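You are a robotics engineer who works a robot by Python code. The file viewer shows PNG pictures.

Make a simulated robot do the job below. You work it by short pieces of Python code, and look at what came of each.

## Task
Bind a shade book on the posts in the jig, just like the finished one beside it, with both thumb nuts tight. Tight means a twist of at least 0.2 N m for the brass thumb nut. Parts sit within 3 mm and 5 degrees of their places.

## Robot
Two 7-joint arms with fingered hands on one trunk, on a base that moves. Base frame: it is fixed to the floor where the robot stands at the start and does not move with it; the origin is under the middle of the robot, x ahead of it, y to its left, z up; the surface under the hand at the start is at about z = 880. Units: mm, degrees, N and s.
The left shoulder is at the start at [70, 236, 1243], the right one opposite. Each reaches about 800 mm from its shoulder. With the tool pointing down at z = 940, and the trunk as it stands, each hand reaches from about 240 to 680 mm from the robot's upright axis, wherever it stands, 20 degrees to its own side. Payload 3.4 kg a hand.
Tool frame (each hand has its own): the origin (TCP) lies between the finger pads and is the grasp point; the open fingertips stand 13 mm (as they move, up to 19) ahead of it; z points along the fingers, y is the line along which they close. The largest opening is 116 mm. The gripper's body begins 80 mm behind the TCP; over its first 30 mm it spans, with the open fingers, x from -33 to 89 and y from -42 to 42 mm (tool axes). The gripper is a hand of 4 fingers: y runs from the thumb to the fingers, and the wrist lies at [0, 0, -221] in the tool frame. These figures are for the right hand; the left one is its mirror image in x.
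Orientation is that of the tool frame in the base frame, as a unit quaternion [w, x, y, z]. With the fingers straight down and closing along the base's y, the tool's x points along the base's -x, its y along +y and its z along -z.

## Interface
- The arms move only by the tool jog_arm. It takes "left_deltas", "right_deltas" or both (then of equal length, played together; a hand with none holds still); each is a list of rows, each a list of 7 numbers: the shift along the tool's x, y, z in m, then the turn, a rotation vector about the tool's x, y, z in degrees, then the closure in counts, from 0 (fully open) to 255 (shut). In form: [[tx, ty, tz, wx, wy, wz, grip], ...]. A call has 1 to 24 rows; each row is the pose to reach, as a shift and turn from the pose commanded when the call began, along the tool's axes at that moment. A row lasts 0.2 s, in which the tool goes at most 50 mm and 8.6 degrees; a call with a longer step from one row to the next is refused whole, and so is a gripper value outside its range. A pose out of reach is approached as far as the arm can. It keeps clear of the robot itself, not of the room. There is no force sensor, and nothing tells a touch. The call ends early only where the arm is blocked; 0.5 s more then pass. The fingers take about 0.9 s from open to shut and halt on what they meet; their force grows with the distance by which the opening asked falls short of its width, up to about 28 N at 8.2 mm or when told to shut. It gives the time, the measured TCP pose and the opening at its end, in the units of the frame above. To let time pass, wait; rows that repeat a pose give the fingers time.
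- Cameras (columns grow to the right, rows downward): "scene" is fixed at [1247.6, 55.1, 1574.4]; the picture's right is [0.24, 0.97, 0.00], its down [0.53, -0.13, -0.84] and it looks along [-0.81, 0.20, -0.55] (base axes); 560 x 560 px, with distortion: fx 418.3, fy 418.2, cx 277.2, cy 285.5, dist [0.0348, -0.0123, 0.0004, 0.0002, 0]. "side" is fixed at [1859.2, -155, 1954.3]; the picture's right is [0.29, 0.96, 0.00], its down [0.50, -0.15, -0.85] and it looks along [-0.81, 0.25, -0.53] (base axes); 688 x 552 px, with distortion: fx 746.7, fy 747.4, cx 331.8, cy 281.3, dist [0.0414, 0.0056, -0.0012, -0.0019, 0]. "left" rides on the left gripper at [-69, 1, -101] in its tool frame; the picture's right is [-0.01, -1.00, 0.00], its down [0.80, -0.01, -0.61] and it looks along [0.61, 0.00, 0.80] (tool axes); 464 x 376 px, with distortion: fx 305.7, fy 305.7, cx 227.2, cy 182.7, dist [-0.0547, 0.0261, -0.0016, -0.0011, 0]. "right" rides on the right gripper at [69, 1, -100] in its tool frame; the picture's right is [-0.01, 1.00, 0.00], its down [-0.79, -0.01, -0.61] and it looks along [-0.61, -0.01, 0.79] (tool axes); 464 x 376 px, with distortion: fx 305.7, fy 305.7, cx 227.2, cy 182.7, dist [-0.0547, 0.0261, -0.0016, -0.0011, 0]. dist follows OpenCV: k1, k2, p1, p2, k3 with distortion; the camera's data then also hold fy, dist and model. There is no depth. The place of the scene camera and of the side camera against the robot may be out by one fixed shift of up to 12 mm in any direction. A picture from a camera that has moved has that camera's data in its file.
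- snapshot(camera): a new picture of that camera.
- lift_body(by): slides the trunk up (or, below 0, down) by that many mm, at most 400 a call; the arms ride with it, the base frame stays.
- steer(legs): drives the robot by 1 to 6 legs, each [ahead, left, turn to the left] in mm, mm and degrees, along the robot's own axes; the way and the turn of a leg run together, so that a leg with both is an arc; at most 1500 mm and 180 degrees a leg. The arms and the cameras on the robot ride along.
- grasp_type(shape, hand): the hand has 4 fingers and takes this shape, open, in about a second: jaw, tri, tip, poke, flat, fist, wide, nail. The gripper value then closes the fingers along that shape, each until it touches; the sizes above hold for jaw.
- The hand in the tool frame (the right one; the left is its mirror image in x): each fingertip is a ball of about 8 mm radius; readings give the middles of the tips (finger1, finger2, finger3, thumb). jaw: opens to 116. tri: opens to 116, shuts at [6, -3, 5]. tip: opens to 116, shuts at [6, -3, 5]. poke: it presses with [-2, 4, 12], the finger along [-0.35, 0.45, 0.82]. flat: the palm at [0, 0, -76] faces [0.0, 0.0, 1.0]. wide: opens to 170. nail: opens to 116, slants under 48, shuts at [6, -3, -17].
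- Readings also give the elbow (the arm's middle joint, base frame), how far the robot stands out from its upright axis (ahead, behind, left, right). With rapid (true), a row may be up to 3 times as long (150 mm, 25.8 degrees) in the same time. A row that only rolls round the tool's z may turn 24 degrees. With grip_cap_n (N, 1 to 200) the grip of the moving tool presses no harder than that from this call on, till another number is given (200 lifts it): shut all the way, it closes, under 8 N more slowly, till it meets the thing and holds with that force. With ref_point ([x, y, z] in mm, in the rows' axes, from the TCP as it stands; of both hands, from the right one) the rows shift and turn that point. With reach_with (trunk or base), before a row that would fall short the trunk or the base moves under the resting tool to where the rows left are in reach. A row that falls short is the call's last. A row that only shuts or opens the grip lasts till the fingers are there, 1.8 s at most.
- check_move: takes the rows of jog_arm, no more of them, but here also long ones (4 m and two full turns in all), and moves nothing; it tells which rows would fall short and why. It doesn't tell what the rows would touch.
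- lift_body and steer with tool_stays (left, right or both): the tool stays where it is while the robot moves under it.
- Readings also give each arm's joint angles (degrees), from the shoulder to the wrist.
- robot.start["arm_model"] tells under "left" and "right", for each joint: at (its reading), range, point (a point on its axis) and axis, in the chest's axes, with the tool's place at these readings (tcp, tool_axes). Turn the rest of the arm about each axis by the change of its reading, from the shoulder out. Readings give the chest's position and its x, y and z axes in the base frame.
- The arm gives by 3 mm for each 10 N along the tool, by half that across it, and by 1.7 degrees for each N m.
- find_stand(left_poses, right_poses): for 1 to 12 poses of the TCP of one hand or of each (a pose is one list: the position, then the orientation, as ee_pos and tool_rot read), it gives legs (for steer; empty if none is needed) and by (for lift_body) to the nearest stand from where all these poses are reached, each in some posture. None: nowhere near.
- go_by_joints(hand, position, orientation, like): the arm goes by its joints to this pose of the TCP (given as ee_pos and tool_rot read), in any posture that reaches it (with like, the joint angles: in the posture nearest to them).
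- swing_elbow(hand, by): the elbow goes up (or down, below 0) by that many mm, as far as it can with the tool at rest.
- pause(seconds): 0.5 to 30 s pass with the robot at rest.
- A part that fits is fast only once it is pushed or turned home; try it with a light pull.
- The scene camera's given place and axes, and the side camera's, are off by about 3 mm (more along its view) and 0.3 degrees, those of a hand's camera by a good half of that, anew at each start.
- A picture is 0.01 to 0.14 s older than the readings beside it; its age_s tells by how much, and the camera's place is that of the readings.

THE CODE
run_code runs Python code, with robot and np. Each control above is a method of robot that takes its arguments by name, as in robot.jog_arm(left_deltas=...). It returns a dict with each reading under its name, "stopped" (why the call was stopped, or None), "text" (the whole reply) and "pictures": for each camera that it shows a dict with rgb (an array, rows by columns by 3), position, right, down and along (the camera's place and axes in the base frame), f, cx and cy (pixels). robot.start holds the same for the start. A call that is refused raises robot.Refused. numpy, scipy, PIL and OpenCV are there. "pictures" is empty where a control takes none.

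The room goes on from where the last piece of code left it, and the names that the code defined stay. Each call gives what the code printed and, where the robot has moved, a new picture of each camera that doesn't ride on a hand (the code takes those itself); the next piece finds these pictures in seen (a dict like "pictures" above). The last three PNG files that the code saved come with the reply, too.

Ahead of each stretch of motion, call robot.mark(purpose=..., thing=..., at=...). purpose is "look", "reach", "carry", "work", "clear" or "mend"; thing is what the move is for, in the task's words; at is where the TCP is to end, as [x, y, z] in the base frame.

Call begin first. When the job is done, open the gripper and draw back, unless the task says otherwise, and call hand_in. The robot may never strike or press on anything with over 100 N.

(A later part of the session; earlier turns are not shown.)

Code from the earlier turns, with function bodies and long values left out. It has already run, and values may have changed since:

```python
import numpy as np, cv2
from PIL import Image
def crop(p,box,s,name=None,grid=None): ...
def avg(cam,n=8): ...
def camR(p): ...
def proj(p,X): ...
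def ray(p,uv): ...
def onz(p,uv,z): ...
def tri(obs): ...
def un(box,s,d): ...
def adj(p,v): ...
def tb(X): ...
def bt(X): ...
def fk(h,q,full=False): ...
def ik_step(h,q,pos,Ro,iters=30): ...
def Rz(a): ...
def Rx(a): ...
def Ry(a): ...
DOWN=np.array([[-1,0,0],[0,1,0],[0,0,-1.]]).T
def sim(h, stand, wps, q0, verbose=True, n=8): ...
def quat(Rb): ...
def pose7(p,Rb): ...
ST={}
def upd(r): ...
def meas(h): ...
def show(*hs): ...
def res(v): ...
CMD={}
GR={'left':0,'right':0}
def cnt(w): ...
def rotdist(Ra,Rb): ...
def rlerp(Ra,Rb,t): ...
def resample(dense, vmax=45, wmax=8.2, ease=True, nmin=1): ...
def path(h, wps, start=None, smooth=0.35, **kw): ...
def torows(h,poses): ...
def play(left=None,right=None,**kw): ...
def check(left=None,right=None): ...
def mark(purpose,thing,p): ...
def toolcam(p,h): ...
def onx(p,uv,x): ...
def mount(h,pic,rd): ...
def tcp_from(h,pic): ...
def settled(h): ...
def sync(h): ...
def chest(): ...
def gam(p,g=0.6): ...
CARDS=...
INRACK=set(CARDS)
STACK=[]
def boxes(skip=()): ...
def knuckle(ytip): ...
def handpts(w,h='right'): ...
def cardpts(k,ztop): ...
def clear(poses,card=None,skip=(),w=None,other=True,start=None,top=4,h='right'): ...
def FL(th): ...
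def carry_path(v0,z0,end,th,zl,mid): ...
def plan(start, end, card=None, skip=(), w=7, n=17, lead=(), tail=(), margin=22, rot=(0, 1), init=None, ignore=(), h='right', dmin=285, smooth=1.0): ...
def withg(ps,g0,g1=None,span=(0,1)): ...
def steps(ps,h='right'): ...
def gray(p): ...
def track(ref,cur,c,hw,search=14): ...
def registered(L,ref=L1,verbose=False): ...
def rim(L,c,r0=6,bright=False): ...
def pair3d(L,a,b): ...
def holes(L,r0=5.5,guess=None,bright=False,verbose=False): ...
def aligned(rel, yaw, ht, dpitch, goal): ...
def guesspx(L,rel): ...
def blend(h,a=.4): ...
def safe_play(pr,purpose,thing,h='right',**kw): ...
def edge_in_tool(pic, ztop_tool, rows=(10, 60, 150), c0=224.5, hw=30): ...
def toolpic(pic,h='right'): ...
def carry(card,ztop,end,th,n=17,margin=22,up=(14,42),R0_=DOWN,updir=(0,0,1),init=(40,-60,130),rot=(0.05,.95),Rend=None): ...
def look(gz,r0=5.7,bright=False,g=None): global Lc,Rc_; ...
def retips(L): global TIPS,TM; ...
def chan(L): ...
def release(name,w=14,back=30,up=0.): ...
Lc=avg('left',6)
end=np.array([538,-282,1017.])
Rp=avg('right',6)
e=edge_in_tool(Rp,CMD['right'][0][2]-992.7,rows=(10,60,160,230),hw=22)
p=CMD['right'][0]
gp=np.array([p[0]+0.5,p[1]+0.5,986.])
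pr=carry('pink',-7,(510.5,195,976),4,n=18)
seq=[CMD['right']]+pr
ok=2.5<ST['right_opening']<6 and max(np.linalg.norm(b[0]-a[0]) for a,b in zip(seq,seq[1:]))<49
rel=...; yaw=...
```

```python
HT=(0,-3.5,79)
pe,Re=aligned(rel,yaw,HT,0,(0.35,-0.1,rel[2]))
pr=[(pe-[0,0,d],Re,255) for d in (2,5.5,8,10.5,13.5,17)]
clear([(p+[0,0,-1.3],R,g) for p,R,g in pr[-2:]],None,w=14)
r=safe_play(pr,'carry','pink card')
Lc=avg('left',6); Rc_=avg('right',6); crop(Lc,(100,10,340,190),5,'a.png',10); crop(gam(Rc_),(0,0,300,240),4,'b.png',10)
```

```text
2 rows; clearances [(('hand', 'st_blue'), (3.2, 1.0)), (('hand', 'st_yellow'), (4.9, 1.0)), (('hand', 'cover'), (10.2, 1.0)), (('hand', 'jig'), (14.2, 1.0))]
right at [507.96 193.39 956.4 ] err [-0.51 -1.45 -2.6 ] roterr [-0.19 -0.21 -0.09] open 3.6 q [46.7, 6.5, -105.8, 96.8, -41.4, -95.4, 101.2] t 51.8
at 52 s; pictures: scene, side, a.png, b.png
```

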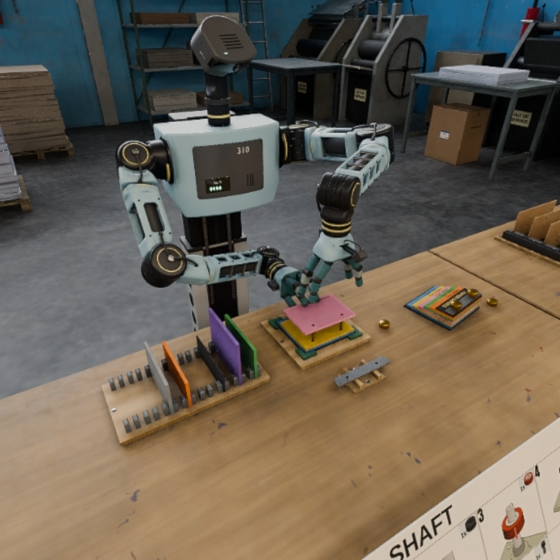

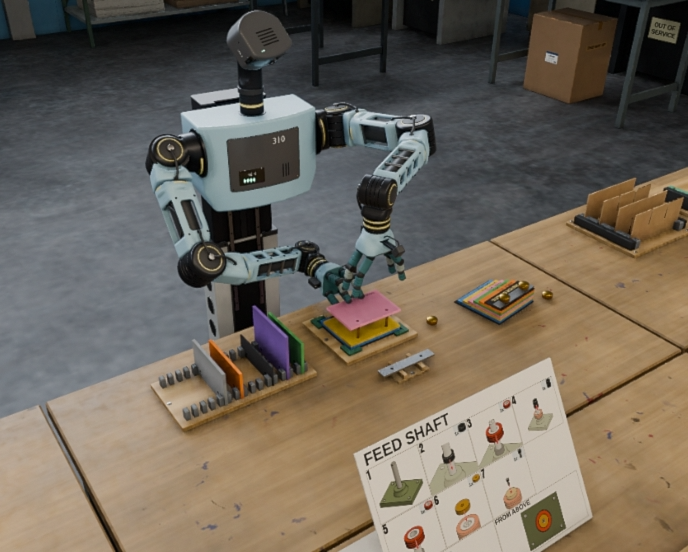

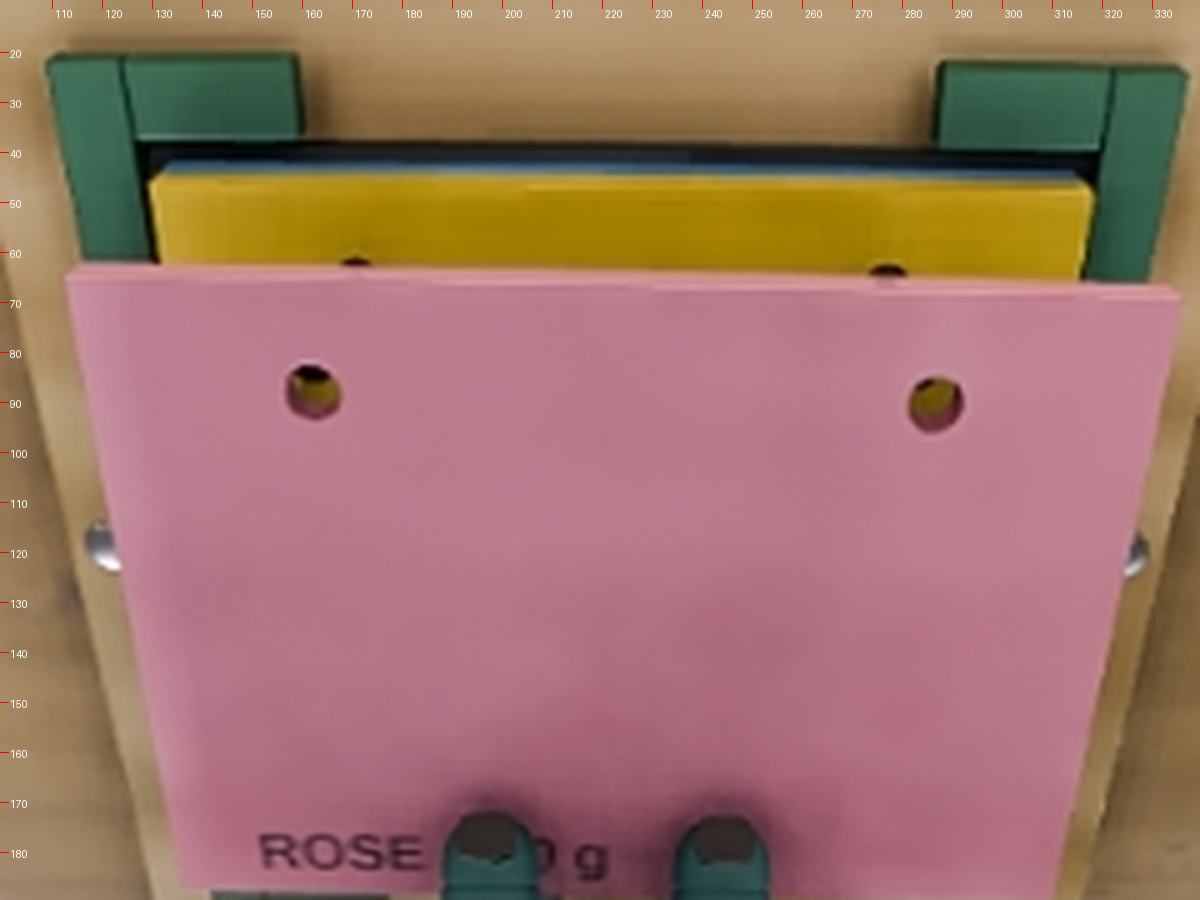

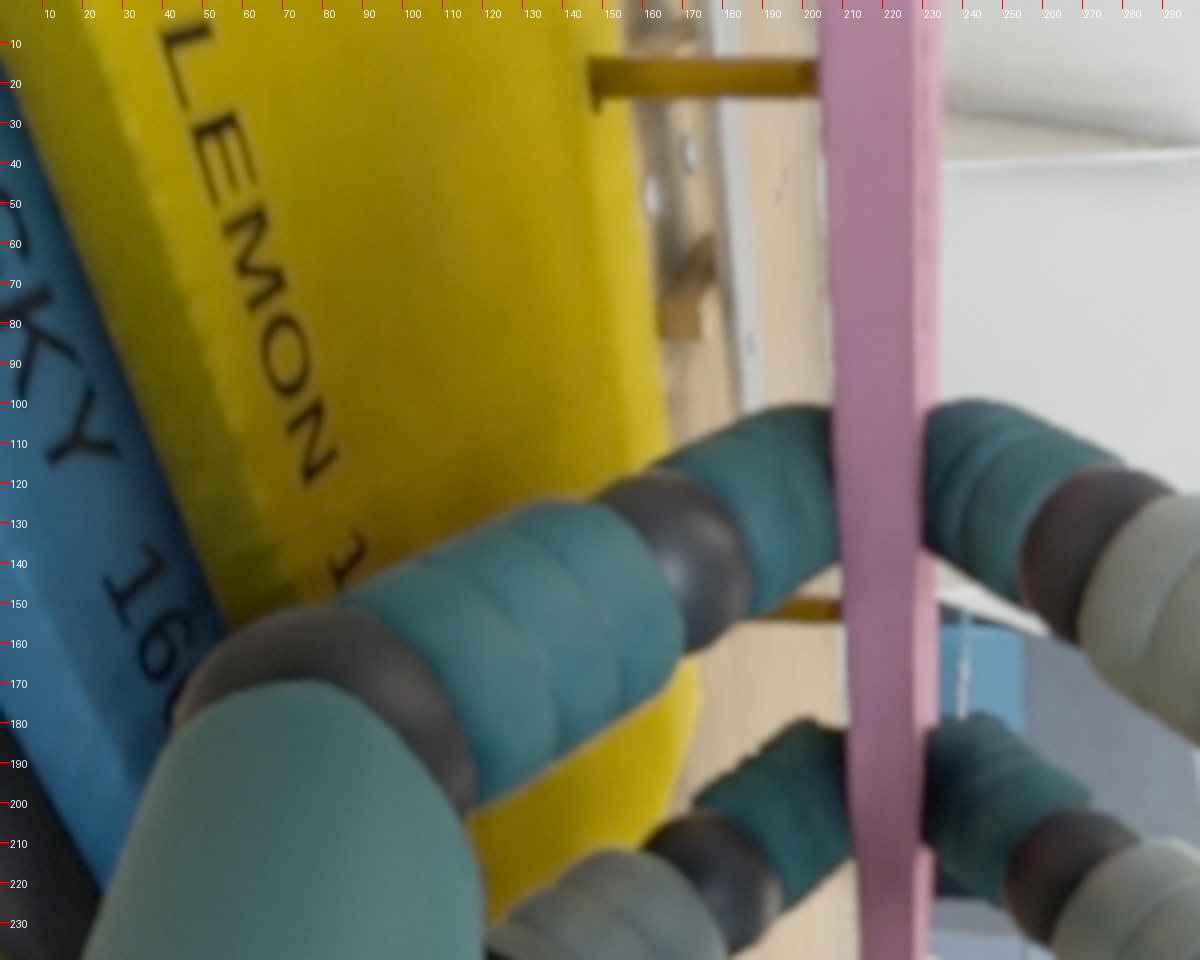

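```python
rel,yaw=look(7,g=[(286.7,90.3),(162.2,87.7)])
print(settled('right'),CMD['right'][0])
a=crop(gam(Lc),(148,74,176,102),22,None,2); b=crop(gam(Lc),(272,74,300,102),22,None,2)
Image.fromarray(np.hstack([np.array(a),np.array(b)])).save('c.png')
print(guesspx(registered(Lc),np.zeros(3)))
```

```text
px [286.65  90.52] 5.5 [162.11  88.07] 5.53 top-face mid rel tips [-0.89 -1.49  8.65] yaw -0.55
(array([507.76, 194.06, 956.9 ]), array([[-0.  ,  0.06,  1.  ],
       [ 1.  ,  0.  ,  0.  ],
       [-0.  ,  1.  , -0.06]])) [508.46 194.83 959.  ]
[[282.79  84.11]
 [162.    82.87]]
at 52 s; pictures: a.png, b.png, c.png
```

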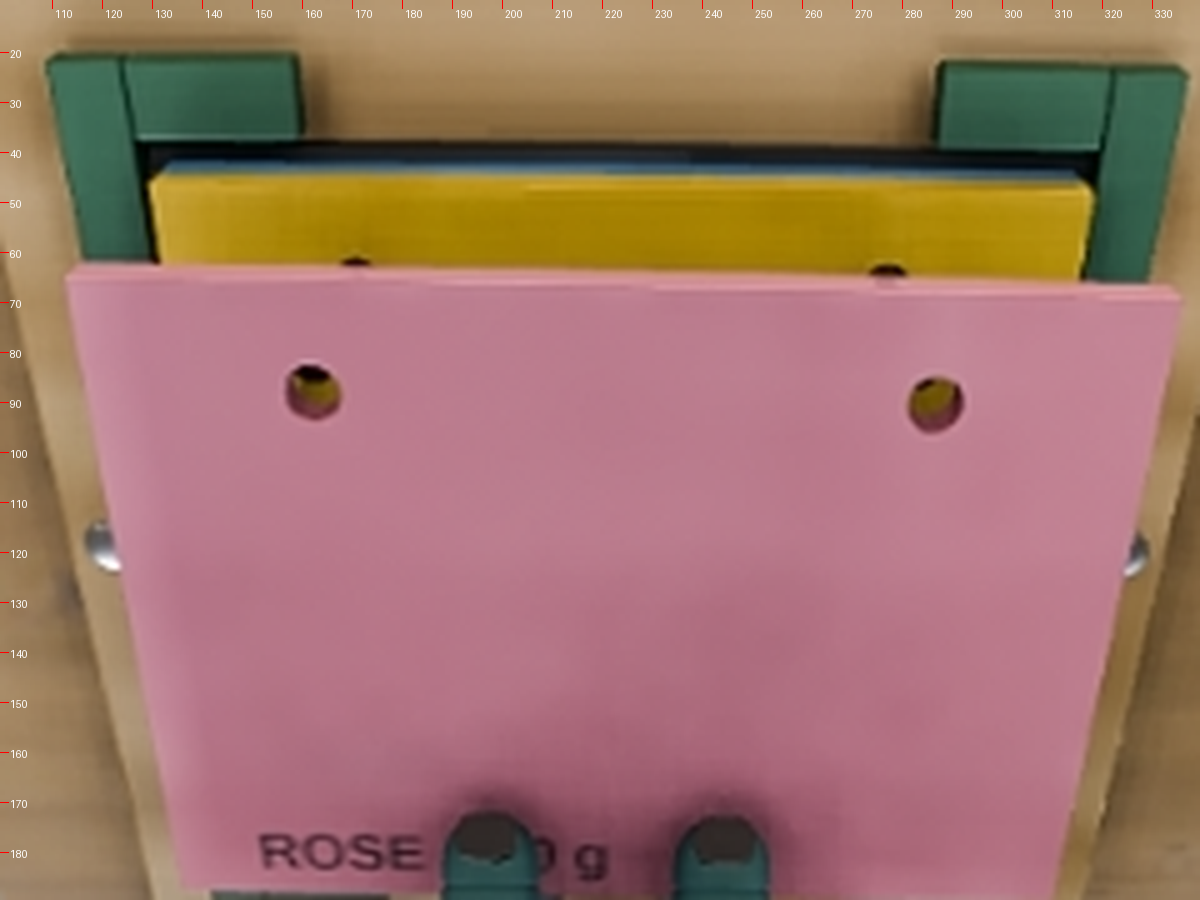

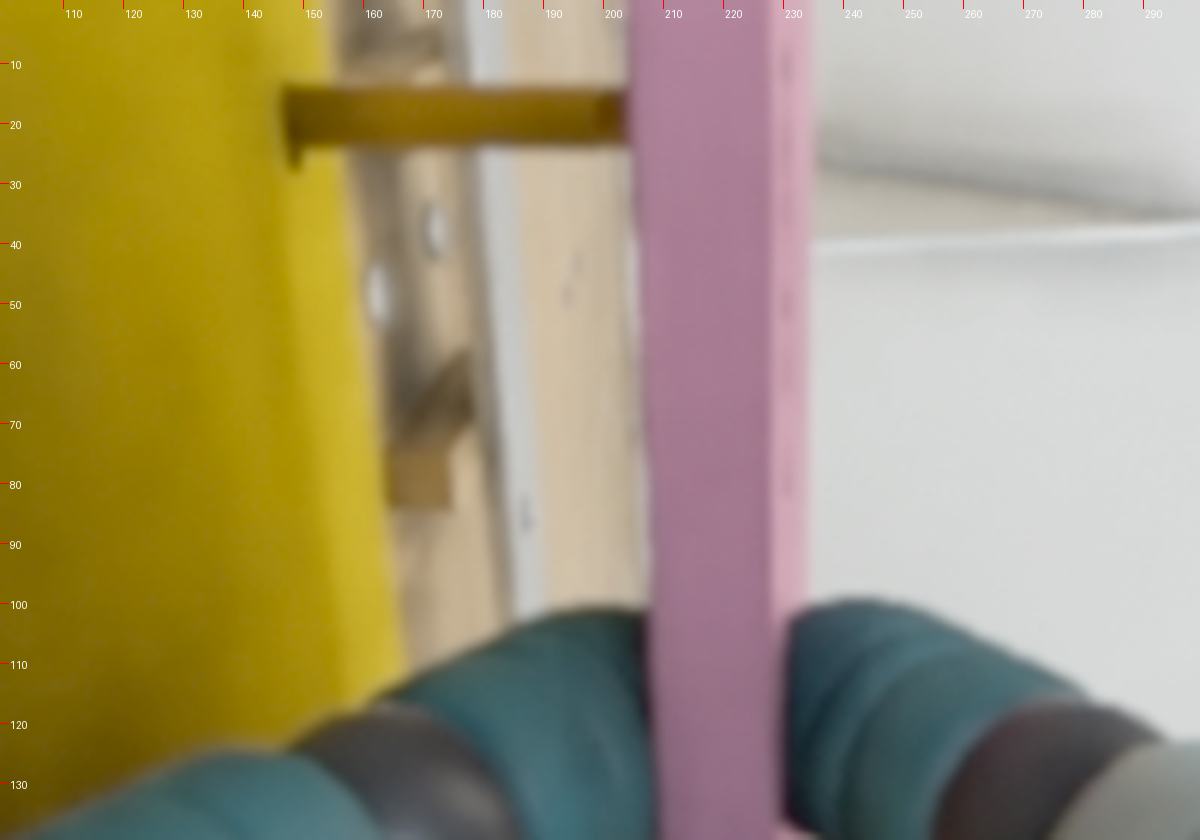

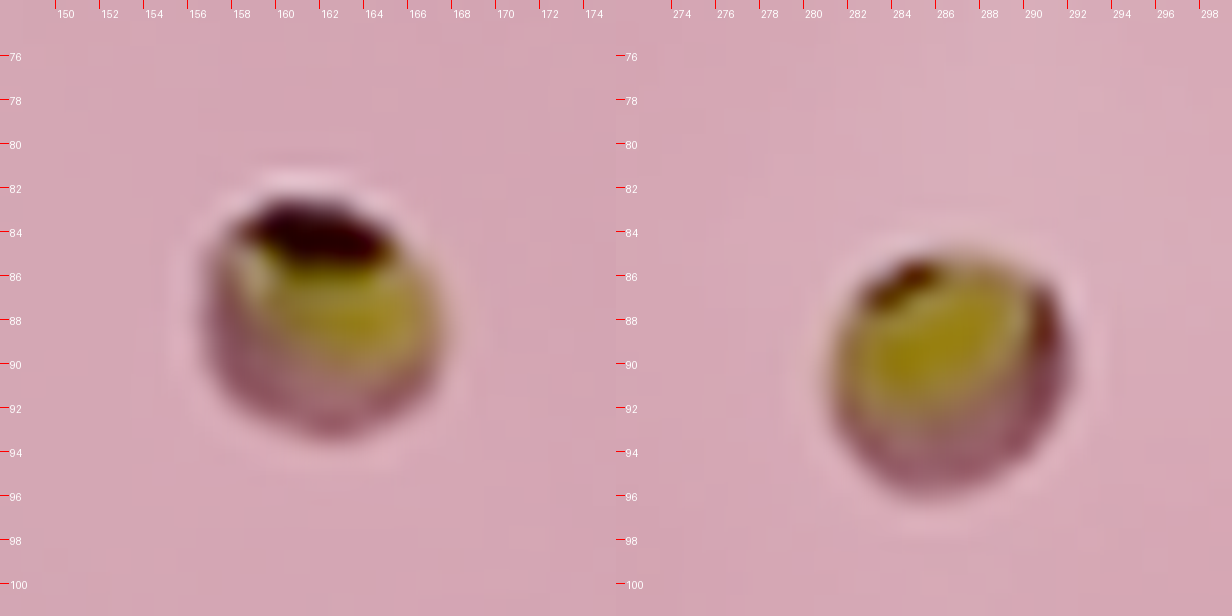

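```python
p0,R0_=CMD['right']
pe,Re=aligned(np.array([-1.2,-1.45,7]),yaw,HT,0,(0.0,0.0,7))
pr=[(p0+(pe-p0)*t+[0,0,.7*t],rlerp(R0_,Re,t),255) for t in (.5,1.0)]
r=safe_play(pr,'mend','pink card')
Lc=avg('left',6); Rc_=avg('right',6); crop(Lc,(100,10,340,190),5,'a.png',10); crop(gam(Rc_),(0,0,300,240),4,'b.png',10)
```

```text
right at [508.74 194.93 957.1 ] err [-0.93 -0.6  -2.6 ] roterr [-0.35 -0.24 -0.  ] open 3.6 q [47.0, 6.8, -105.7, 97.1, -41.4, -94.9, 101.0] t 52.3
at 52 s; pictures: scene, side, a.png, b.png
```

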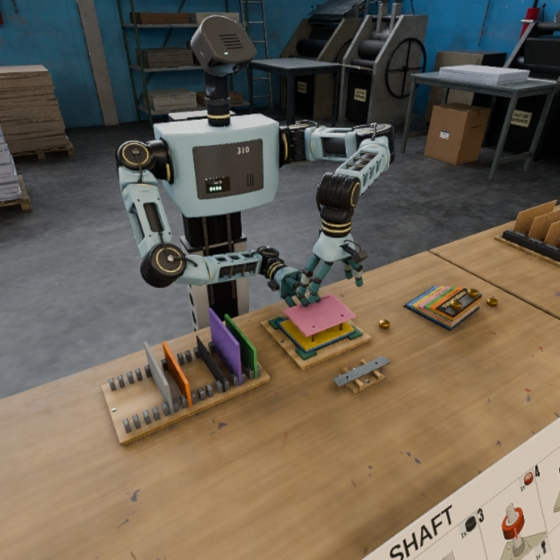

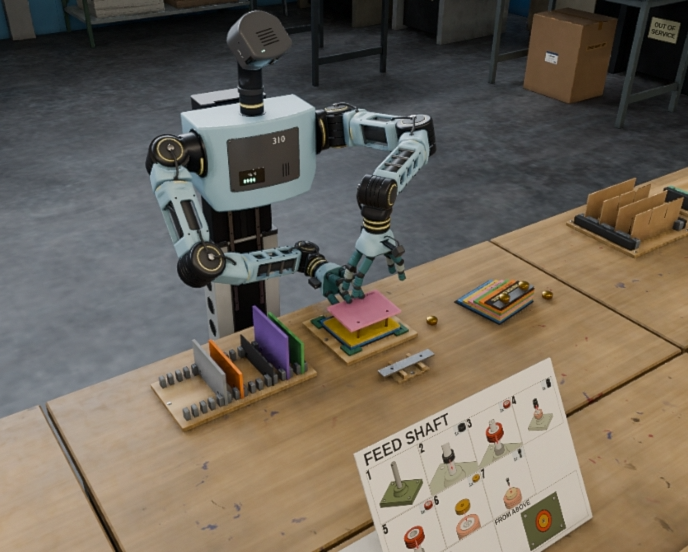

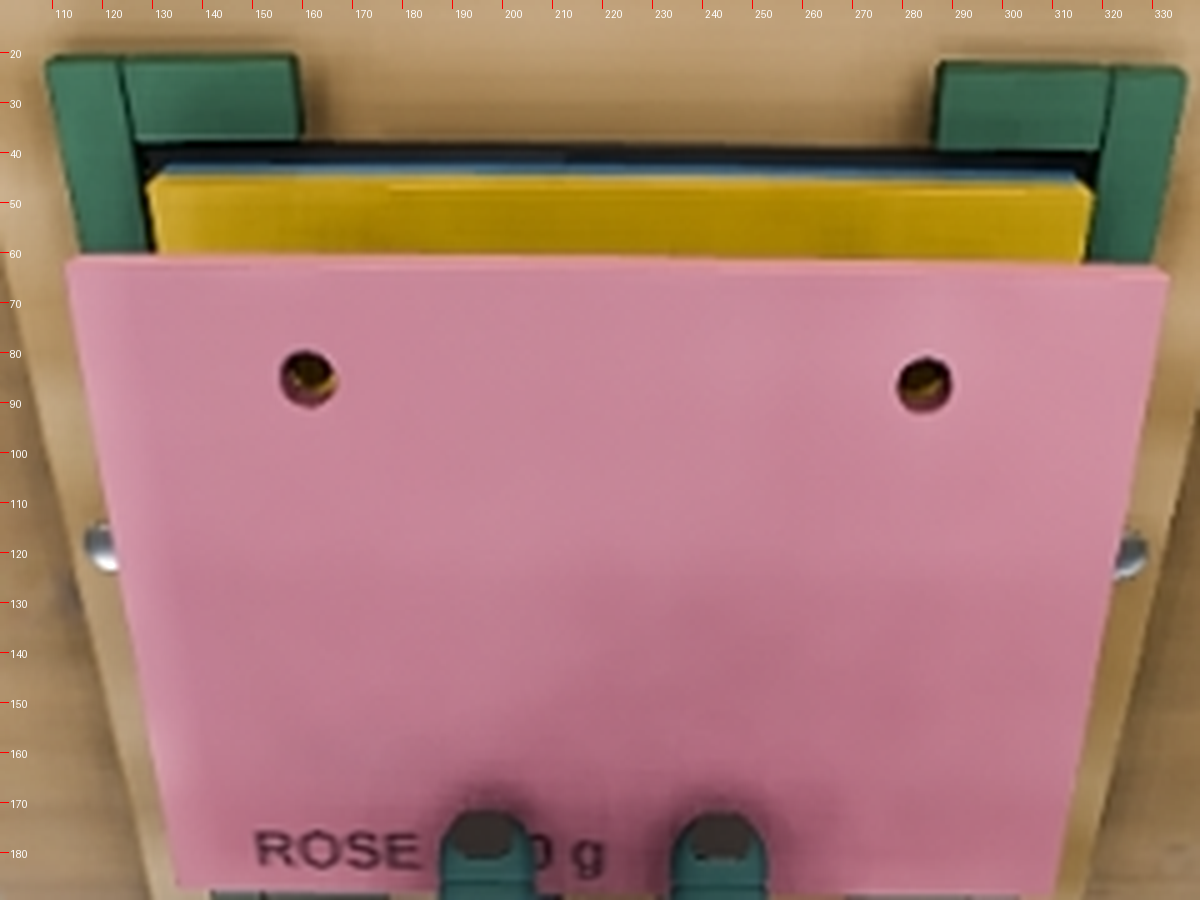

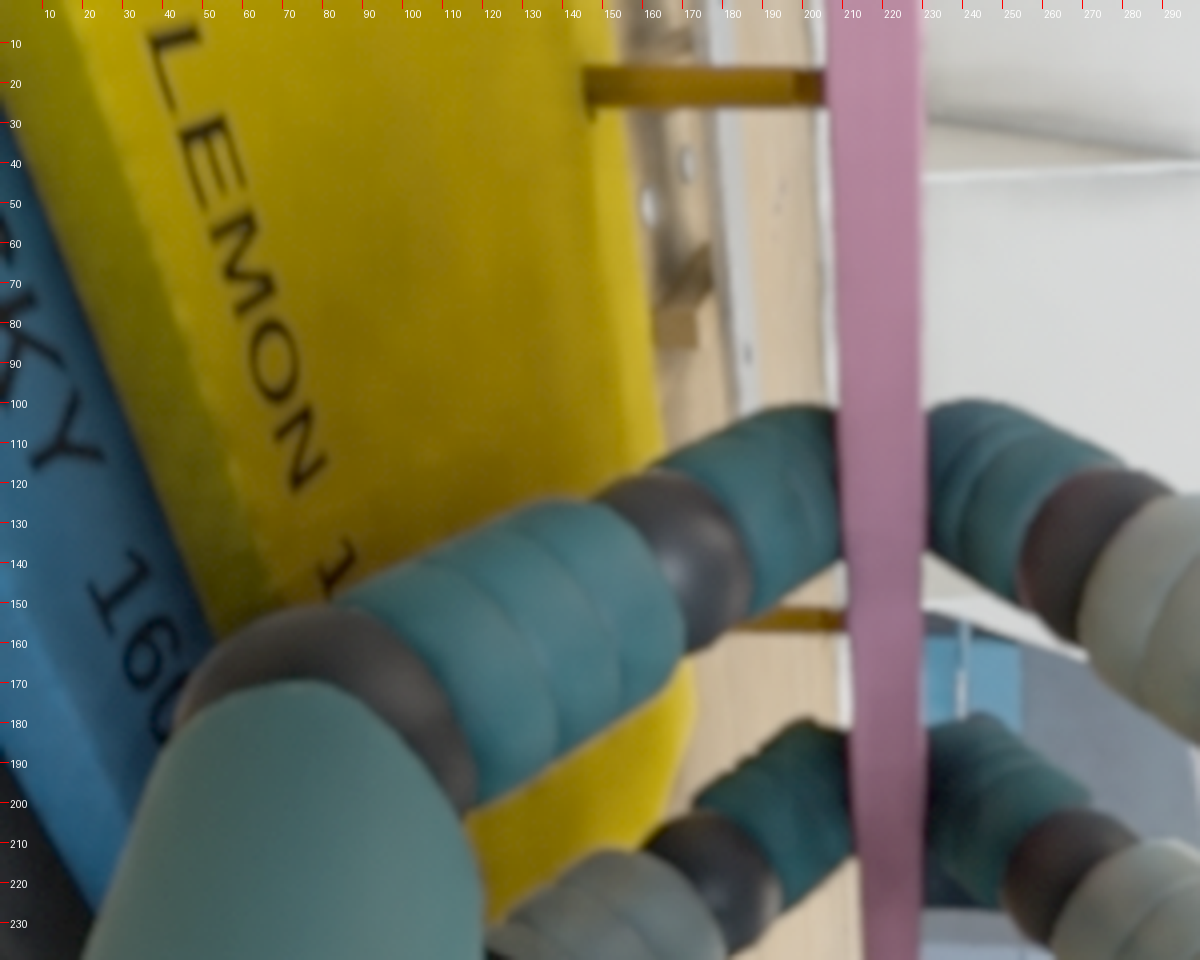

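```python
rel,yaw=look(4,g=[(284.3,86.6),(161,85.2)])
a=crop(gam(Lc),(148,72,176,100),22,None,2); b=crop(gam(Lc),(270,72,298,100),22,None,2)
Image.fromarray(np.hstack([np.array(a),np.array(b)])).save('c.png')
print(guesspx(registered(Lc),np.zeros(3)))
```

```text
px [284.42  86.69] 5.46 [160.99  85.41] 5.55 top-face mid rel tips [ 0.42 -0.37  5.14] yaw -0.01
[[282.71  84.6 ]
 [161.81  83.37]]
at 52 s; pictures: a.png, b.png, c.png
```

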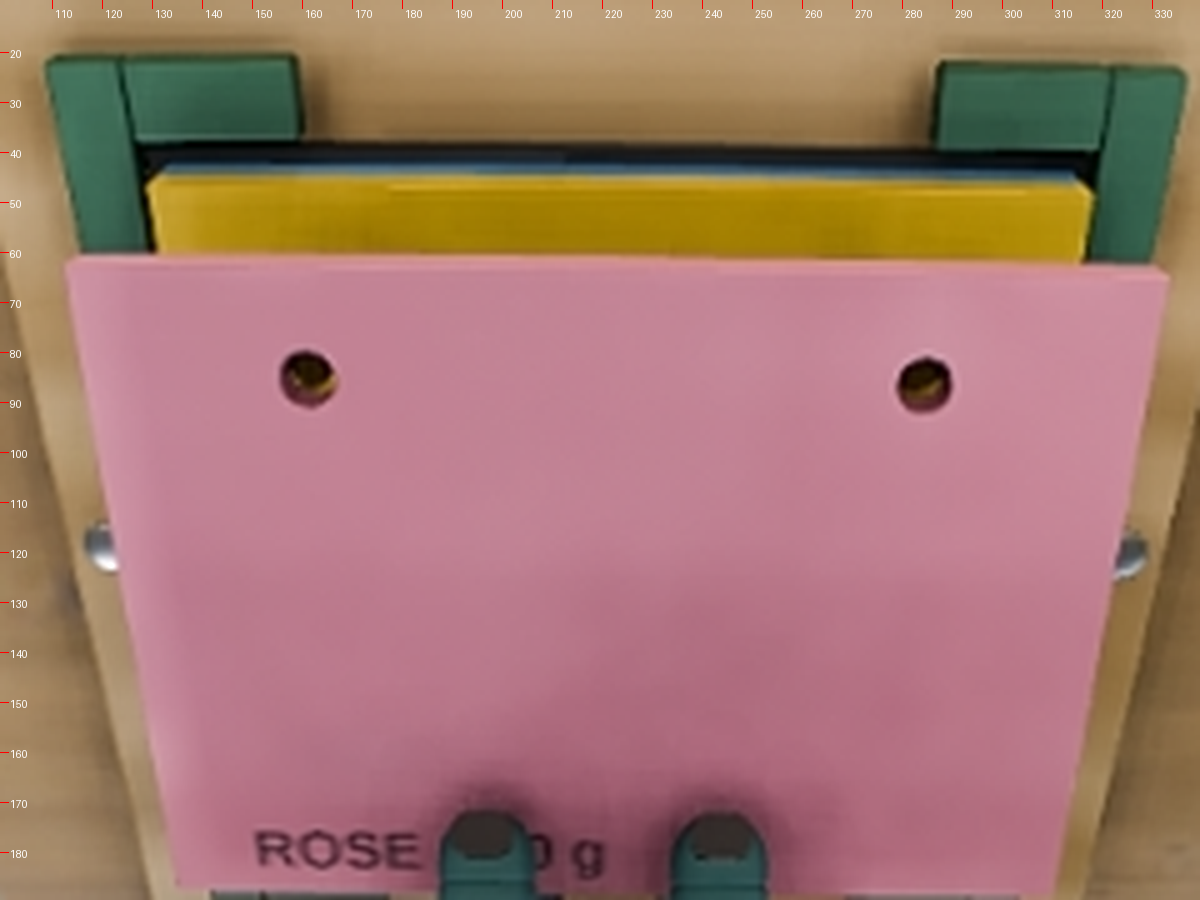

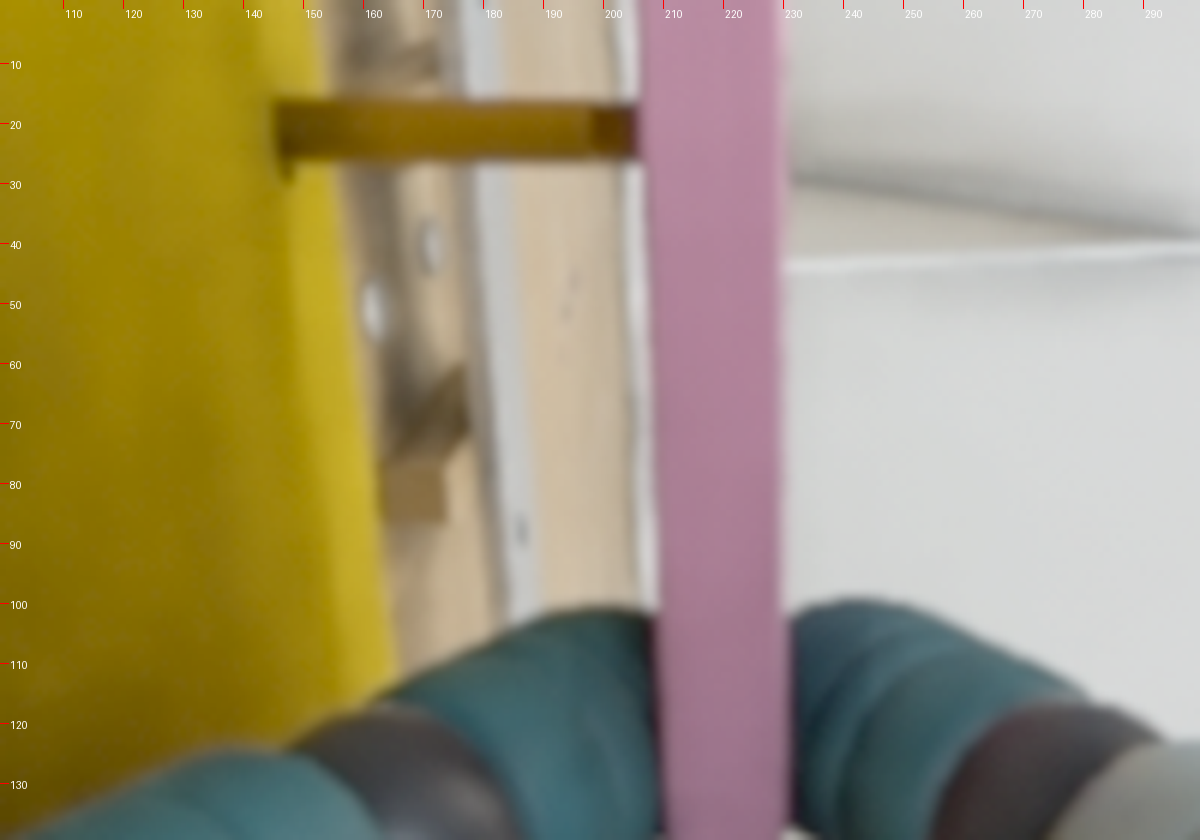

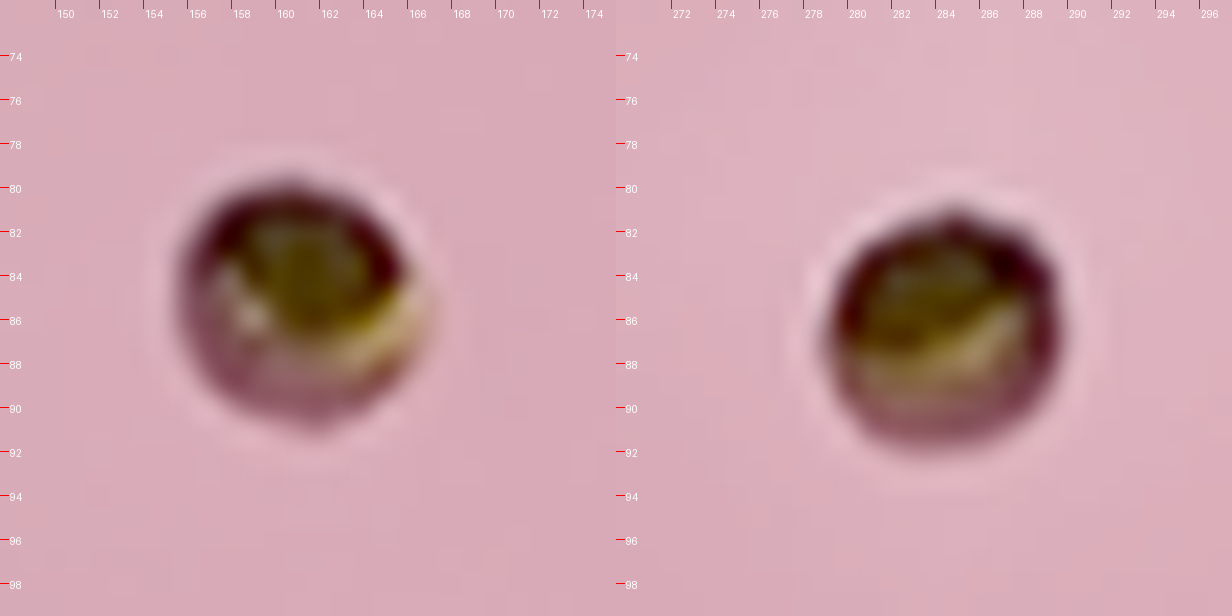

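```python
p,R=CMD['right']
pr=[(p+[.2,0,0],Ry(2.5)@R,255),(p+[.5,0,-.5],Ry(5)@R,255)]
r=safe_play(pr,'carry','pink card')
Lc=avg('left',6); a=crop(Lc,(100,10,340,120),5,'b.png',10)
rel,yaw=holes(Lc,5.5,guesspx(Lc,np.array([0.5,0,-2])))
if rel[2]<2.5:
    r=release('pink card',up=0.); STACK.append('pink'); blend('right')
    Lc=avg('left',6); crop(Lc,(100,10,340,200),5,'a.png',10)
```

```text
right at [509.48 196.69 959.4 ] err [-0.69  1.16  0.2 ] roterr [-0.11 -0.29 -0.09] open 3.6 q [47.0, 7.5, -102.9, 100.1, -36.5, -94.1, 98.1] t 53.1
px [281.82  83.7 ] 5.56 [160.51  82.17] 5.47 top-face mid rel tips [1.   0.75 0.44] yaw -0.19
7 rows; clearances [(('hand', 'st_blue'), (8.5, 1.0)), (('hand', 'st_yellow'), (9.6, 1.0)), (('hand', 'cover'), (15.2, 1.0)), (('hand', 'jig'), (19.2, 1.0))]
right at [479.05 195.59 963.4 ] err [-1.12  0.06 -1.8 ] roterr [-0.07 -0.06  0.04] open 15.1 q [46.1, 7.8, -105.2, 105.0, -37.9, -99.0, 96.8] t 55.7
at 56 s; pictures: scene, side, b.png, a.png
```

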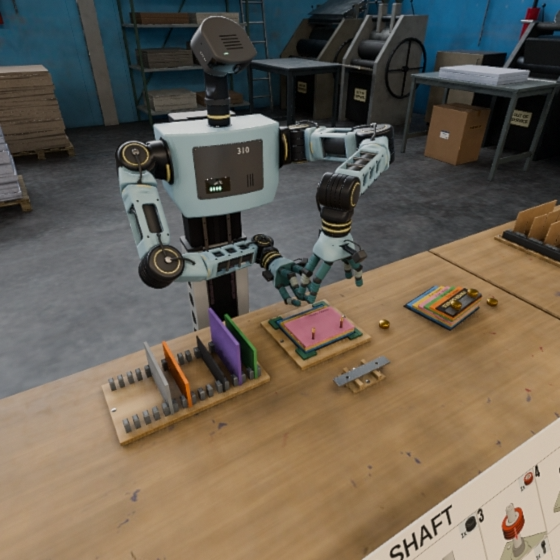

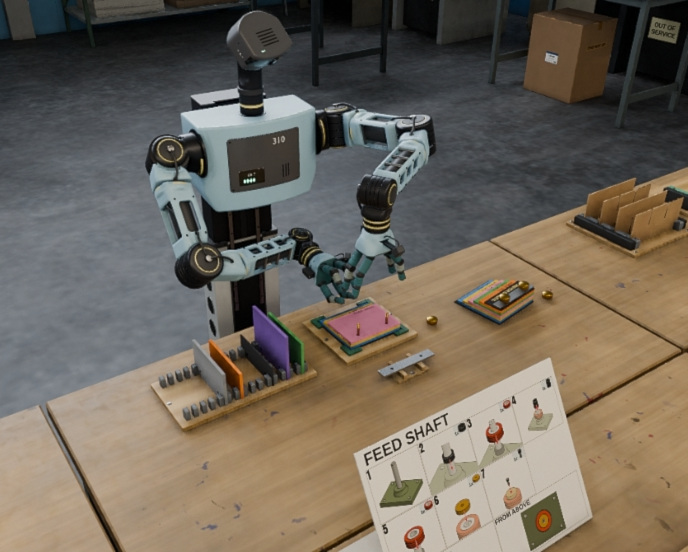

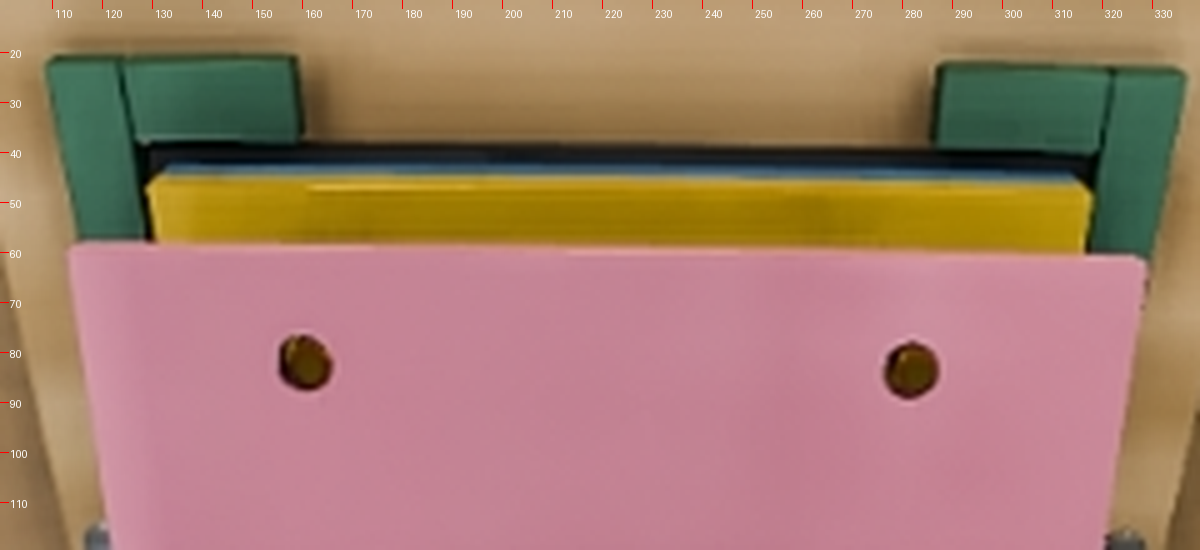

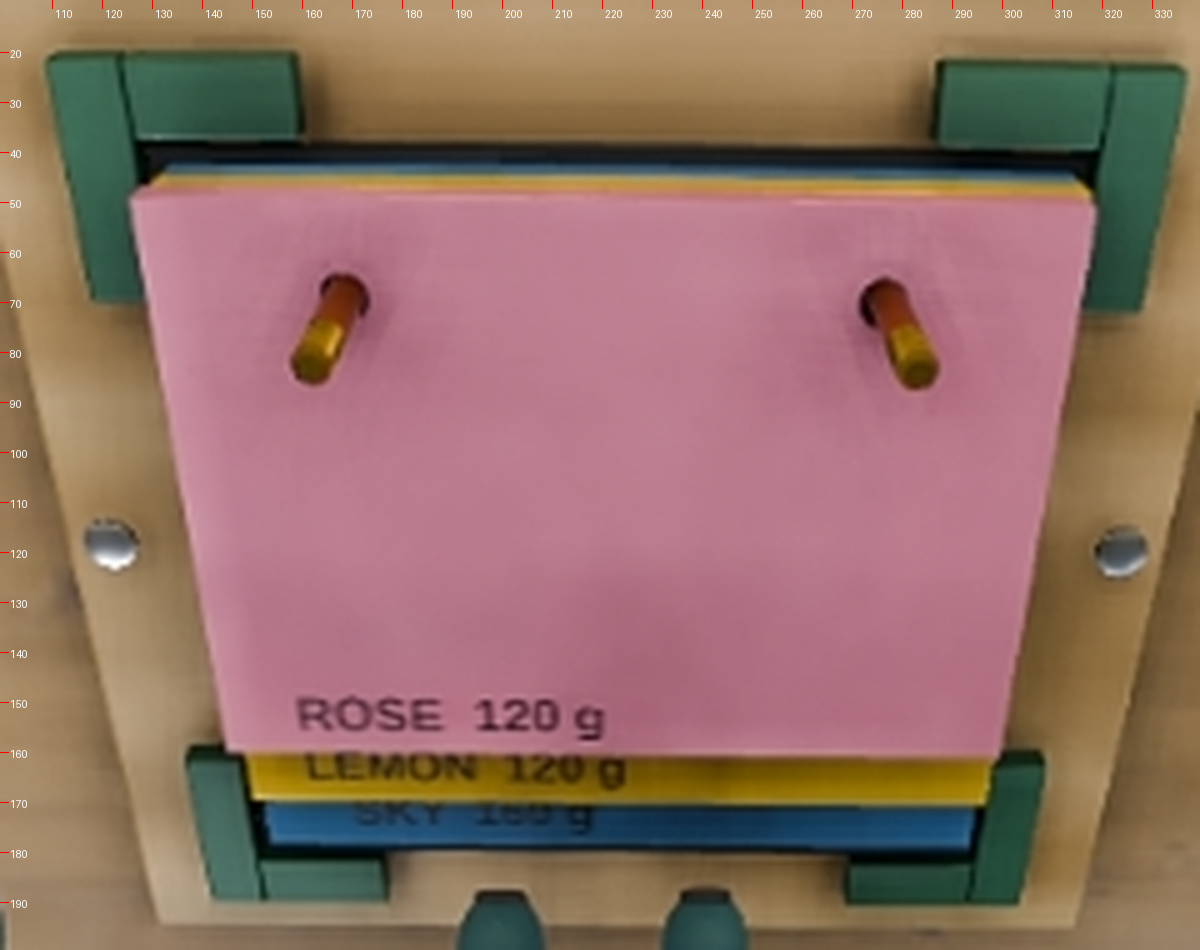

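```python
def LEAN(phi): return Rx(-phi)@DOWN   # + : wrist toward +v
print(LEAN(25)[:,2],LEAN(25)[:,1])
def gpose(card,phi,depth):
    v,hh,t=CARDS[card]; R=LEAN(phi); mid=np.array([538,v,892+hh-depth]); return mid-5*R[:,2],R
for phi in (20,24,28,32):
    for w in (15,18):
        p,R=gpose('green',phi,12); print(phi,w,end=' ')
        clear([(p+[0,0,d],R,0) for d in (30,20,10,0)],None,w=w,top=3)
for phi in (-26,-30,-34):
    for w in (11,14):
        p,R=gpose('black',phi,12); print(phi,w,end=' ')
        clear([(p+[0,0,d],R,0) for d in (30,20,10,0)],None,w=w,top=4)
for phi in (0,6,10,14):
    for w in (15,18):
        p,R=gpose('orange',phi,10); print(phi,w,end=' ')
        clear([(p+[0,0,d],R,0) for d in (30,20,10,0)],None,w=w,top=3)
```

```text
[ 0.   -0.42 -0.91] [ 0.    0.91 -0.42]
20 15 4 rows; clearances [(('hand', 'purple'), (0.1, 3.0)), (('hand', 'green'), (3.1, 3.0)), (('hand', 'otherhand'), (41.2, 3.0))]
20 18 4 rows; clearances [(('hand', 'purple'), (-0.6, 3.0)), (('hand', 'green'), (4.5, 3.0)), (('hand', 'otherhand'), (41.2, 3.0))]
24 15 4 rows; clearances [(('hand', 'green'), (2.7, 3.0)), (('hand', 'purple'), (3.7, 3.0)), (('hand', 'otherhand'), (26.8, 3.0))]
24 18 4 rows; clearances [(('hand', 'purple'), (3.1, 3.0)), (('hand', 'green'), (4.0, 1.3)), (('hand', 'otherhand'), (26.8, 3.0))]
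28 15 4 rows; clearances [(('hand', 'green'), (2.2, 3.0)), (('hand', 'purple'), (7.3, 3.0)), (('hand', 'otherhand'), (13.5, 3.0))]
28 18 4 rows; clearances [(('hand', 'green'), (3.5, 1.0)), (('hand', 'purple'), (6.8, 3.0)), (('hand', 'otherhand'), (13.5, 3.0))]
32 15 4 rows; clearances [(('hand', 'otherhand'), (1.1, 2.0)), (('hand', 'green'), (1.6, 1.0)), (('hand', 'purple'), (10.7, 3.0))]
32 18 4 rows; clearances [(('hand', 'otherhand'), (1.1, 2.0)), (('hand', 'green'), (2.9, 1.0)), (('hand', 'purple'), (9.9, 3.0))]
-26 11 4 rows; clearances [(('hand', 'black'), (2.6, 1.3)), (('hand', 'purple'), (3.8, 3.0)), (('hand', 'orange'), (4.5, 3.0)), (('hand', 'rack'), (26.1, 3.0))]
-26 14 4 rows; clearances [(('hand', 'purple'), (3.1, 3.0)), (('hand', 'orange'), (3.7, 3.0)), (('hand', 'black'), (4.0, 3.0)), (('hand', 'rack'), (25.4, 3.0))]
-30 11 4 rows; clearances [(('hand', 'orange'), (1.6, 3.0)), (('hand', 'black'), (2.2, 3.0)), (('hand', 'purple'), (7.7, 3.0)), (('hand', 'rack'), (25.2, 3.0))]
-30 14 4 rows; clearances [(('hand', 'orange'), (1.0, 3.0)), (('hand', 'black'), (3.5, 3.0)), (('hand', 'purple'), (7.0, 1.3)), (('hand', 'rack'), (24.5, 3.0))]
-34 11 4 rows; clearances [(('hand', 'orange'), (-1.4, 3.0)), (('hand', 'black'), (1.7, 3.0)), (('hand', 'purple'), (11.7, 3.0)), (('hand', 'rack'), (24.5, 3.0))]
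-34 14 4 rows; clearances [(('hand', 'orange'), (-1.9, 3.0)), (('hand', 'black'), (2.9, 1.0)), (('hand', 'purple'), (11.1, 1.3)), (('hand', 'rack'), (23.6, 3.0))]
0 15 4 rows; clearances [(('hand', 'gray'), (-6.7, 3.0)), (('hand', 'orange'), (4.0, 2.0)), (('hand', 'clipNorange'), (41.6, 3.0))]
0 18 4 rows; clearances [(('hand', 'gray'), (-6.4, 3.0)), (('hand', 'orange'), (5.5, 2.0)), (('hand', 'clipNorange'), (41.7, 3.0))]
6 15 4 rows; clearances [(('hand', 'gray'), (-2.4, 3.0)), (('hand', 'orange'), (3.9, 2.0)), (('hand', 'black'), (39.3, 3.0))]
6 18 4 rows; clearances [(('hand', 'gray'), (-2.7, 3.0)), (('hand', 'orange'), (5.4, 2.0)), (('hand', 'black'), (38.5, 3.0))]
10 15 4 rows; clearances [(('hand', 'gray'), (0.2, 3.0)), (('hand', 'orange'), (3.8, 3.0)), (('hand', 'black'), (36.1, 3.0))]
10 18 4 rows; clearances [(('hand', 'gray'), (-0.9, 3.0)), (('hand', 'orange'), (5.2, 1.7)), (('hand', 'black'), (35.6, 3.0))]
14 15 4 rows; clearances [(('hand', 'gray'), (2.2, 3.0)), (('hand', 'orange'), (3.5, 1.7)), (('hand', 'black'), (31.9, 3.0))]
14 18 4 rows; clearances [(('hand', 'gray'), (1.2, 3.0)), (('hand', 'orange'), (5.0, 3.0)), (('hand', 'black'), (31.5, 3.0))]
at 56 s; pictures: none, as the robot has not moved
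```

```python
for k in CARDS: CARDS[k]=(CARDS[k][0]+1.3,CARDS[k][1],CARDS[k][2])   # in the right arm's own readings
gp,Rg_=gpose('green',25,11); end=gp+[0,0,27]; print(gp)
pr=withg(plan(CMD['right'],(end,Rg_),None,w=17,n=13,tail=[(end+[0,2,5],Rg_)],rot=(0.0,1),init=(20,-20,40),margin=20),GR['right'],cnt(17),(0,.3))
steps(pr); clear(pr,None,top=6)
for p,R,g in pr: print(p,R[:,2])
print(robot.check_move(right_deltas=torows('right',pr))['text'])
```

```text
[538.   -15.59 970.03]
max step 19.737558604625004 9.241239466880776
15 rows; clearances [(('hand', 'green'), (6.6, 14.0)), (('hand', 'purple'), (9.6, 14.0)), (('hand', 'otherhand'), (27.8, 14.0)), (('hand', 'blk461118'), (30.1, 0.0)), (('hand', 'st_pink'), (30.6, 0.0)), (('hand', 'st_yellow'), (31.3, 0.0))]
[485.19 177.41 970.48] [ 0.96  0.06 -0.26]
[490.83 159.54 976.34] [ 0.93  0.1  -0.36]
[496.39 141.81 982.03] [ 0.88  0.13 -0.46]
[501.83 124.33 987.48] [ 0.81  0.14 -0.56]
[507.12 107.16 992.58] [ 0.74  0.14 -0.65]
[512.21  90.39 997.24] [ 0.66  0.12 -0.74]
[ 517.04   74.14 1001.35] [ 0.58  0.09 -0.81]
[ 521.56   58.52 1004.78] [ 0.49  0.04 -0.87]
[ 525.71   43.65 1007.4 ] [ 0.4  -0.01 -0.92]
[ 529.42   29.67 1009.05] [ 0.31 -0.08 -0.95]
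[ 532.6    16.76 1009.55] [ 0.22 -0.16 -0.96]
[ 535.17    5.09 1008.71] [ 0.14 -0.24 -0.96]
[ 537.01   -5.11 1006.28] [ 0.06 -0.33 -0.94]
[ 538.    -13.59 1002.03] [ 0.   -0.42 -0.91]
[538.   -15.59 997.03] [ 0.   -0.42 -0.91]
every row is in reach
right fingertips at the last pose, as now bent (base frame): [[498.0, 149.0, 985.0], [534.0, 160.0, 985.0], [543.0, 132.0, 999.0], [506.0, 121.0, 999.0]]
at 56 s; pictures: scene, side
```

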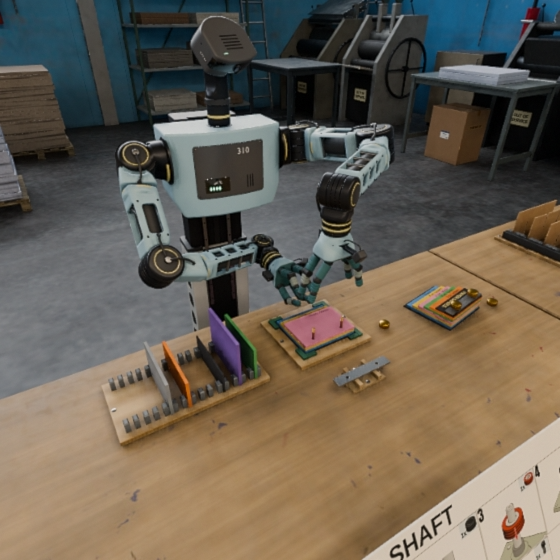

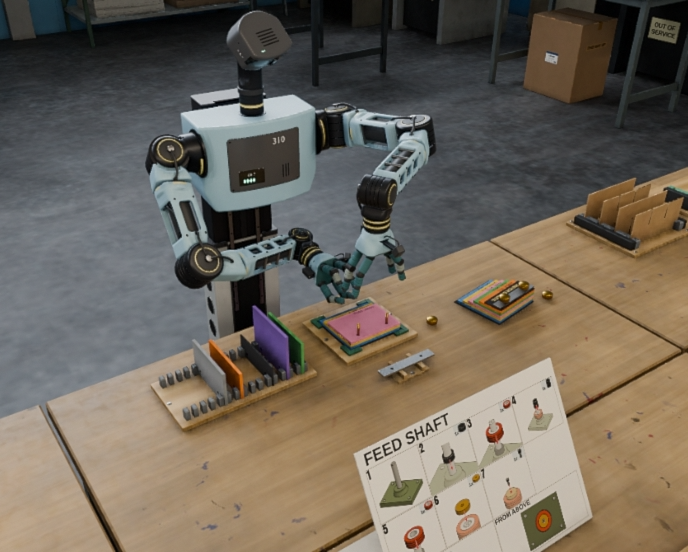

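```python
end=gp+[0,1,30]
pr=withg(plan(CMD['right'],(end,Rg_),None,w=17,n=15,tail=[(end+[0,3,5],Rg_)],rot=(0.0,1),init=(20,-20,40),margin=20),GR['right'],cnt(17),(0,.3))
steps(pr); clear(pr,None,top=3)
r=safe_play(pr,'reach','green card'); blend('right'); print(CMD['right'][0],settled('right')[0])
Rp=avg('right',6); crop(Rp,(0,0,464,376),3,'a.png',20)
```

```text
max step 17.475524534176042 8.086084533520678
17 rows; clearances [(('hand', 'green'), (9.3, 16.0)), (('hand', 'purple'), (10.7, 16.0)), (('hand', 'otherhand'), (27.4, 15.0))]
right at [ 539.1   -12.66 1000.3 ] err [1.1  1.92 0.27] roterr [-0.07  0.18 -0.21] open 15.0 q [90.5, 19.5, -98.1, 85.4, 78.7, -104.0, -29.9] t 59.7
[ 538.58  -13.8  1000.29] [ 539.8   -12.59 1001.04]
at 60 s; pictures: scene, side, a.png
```

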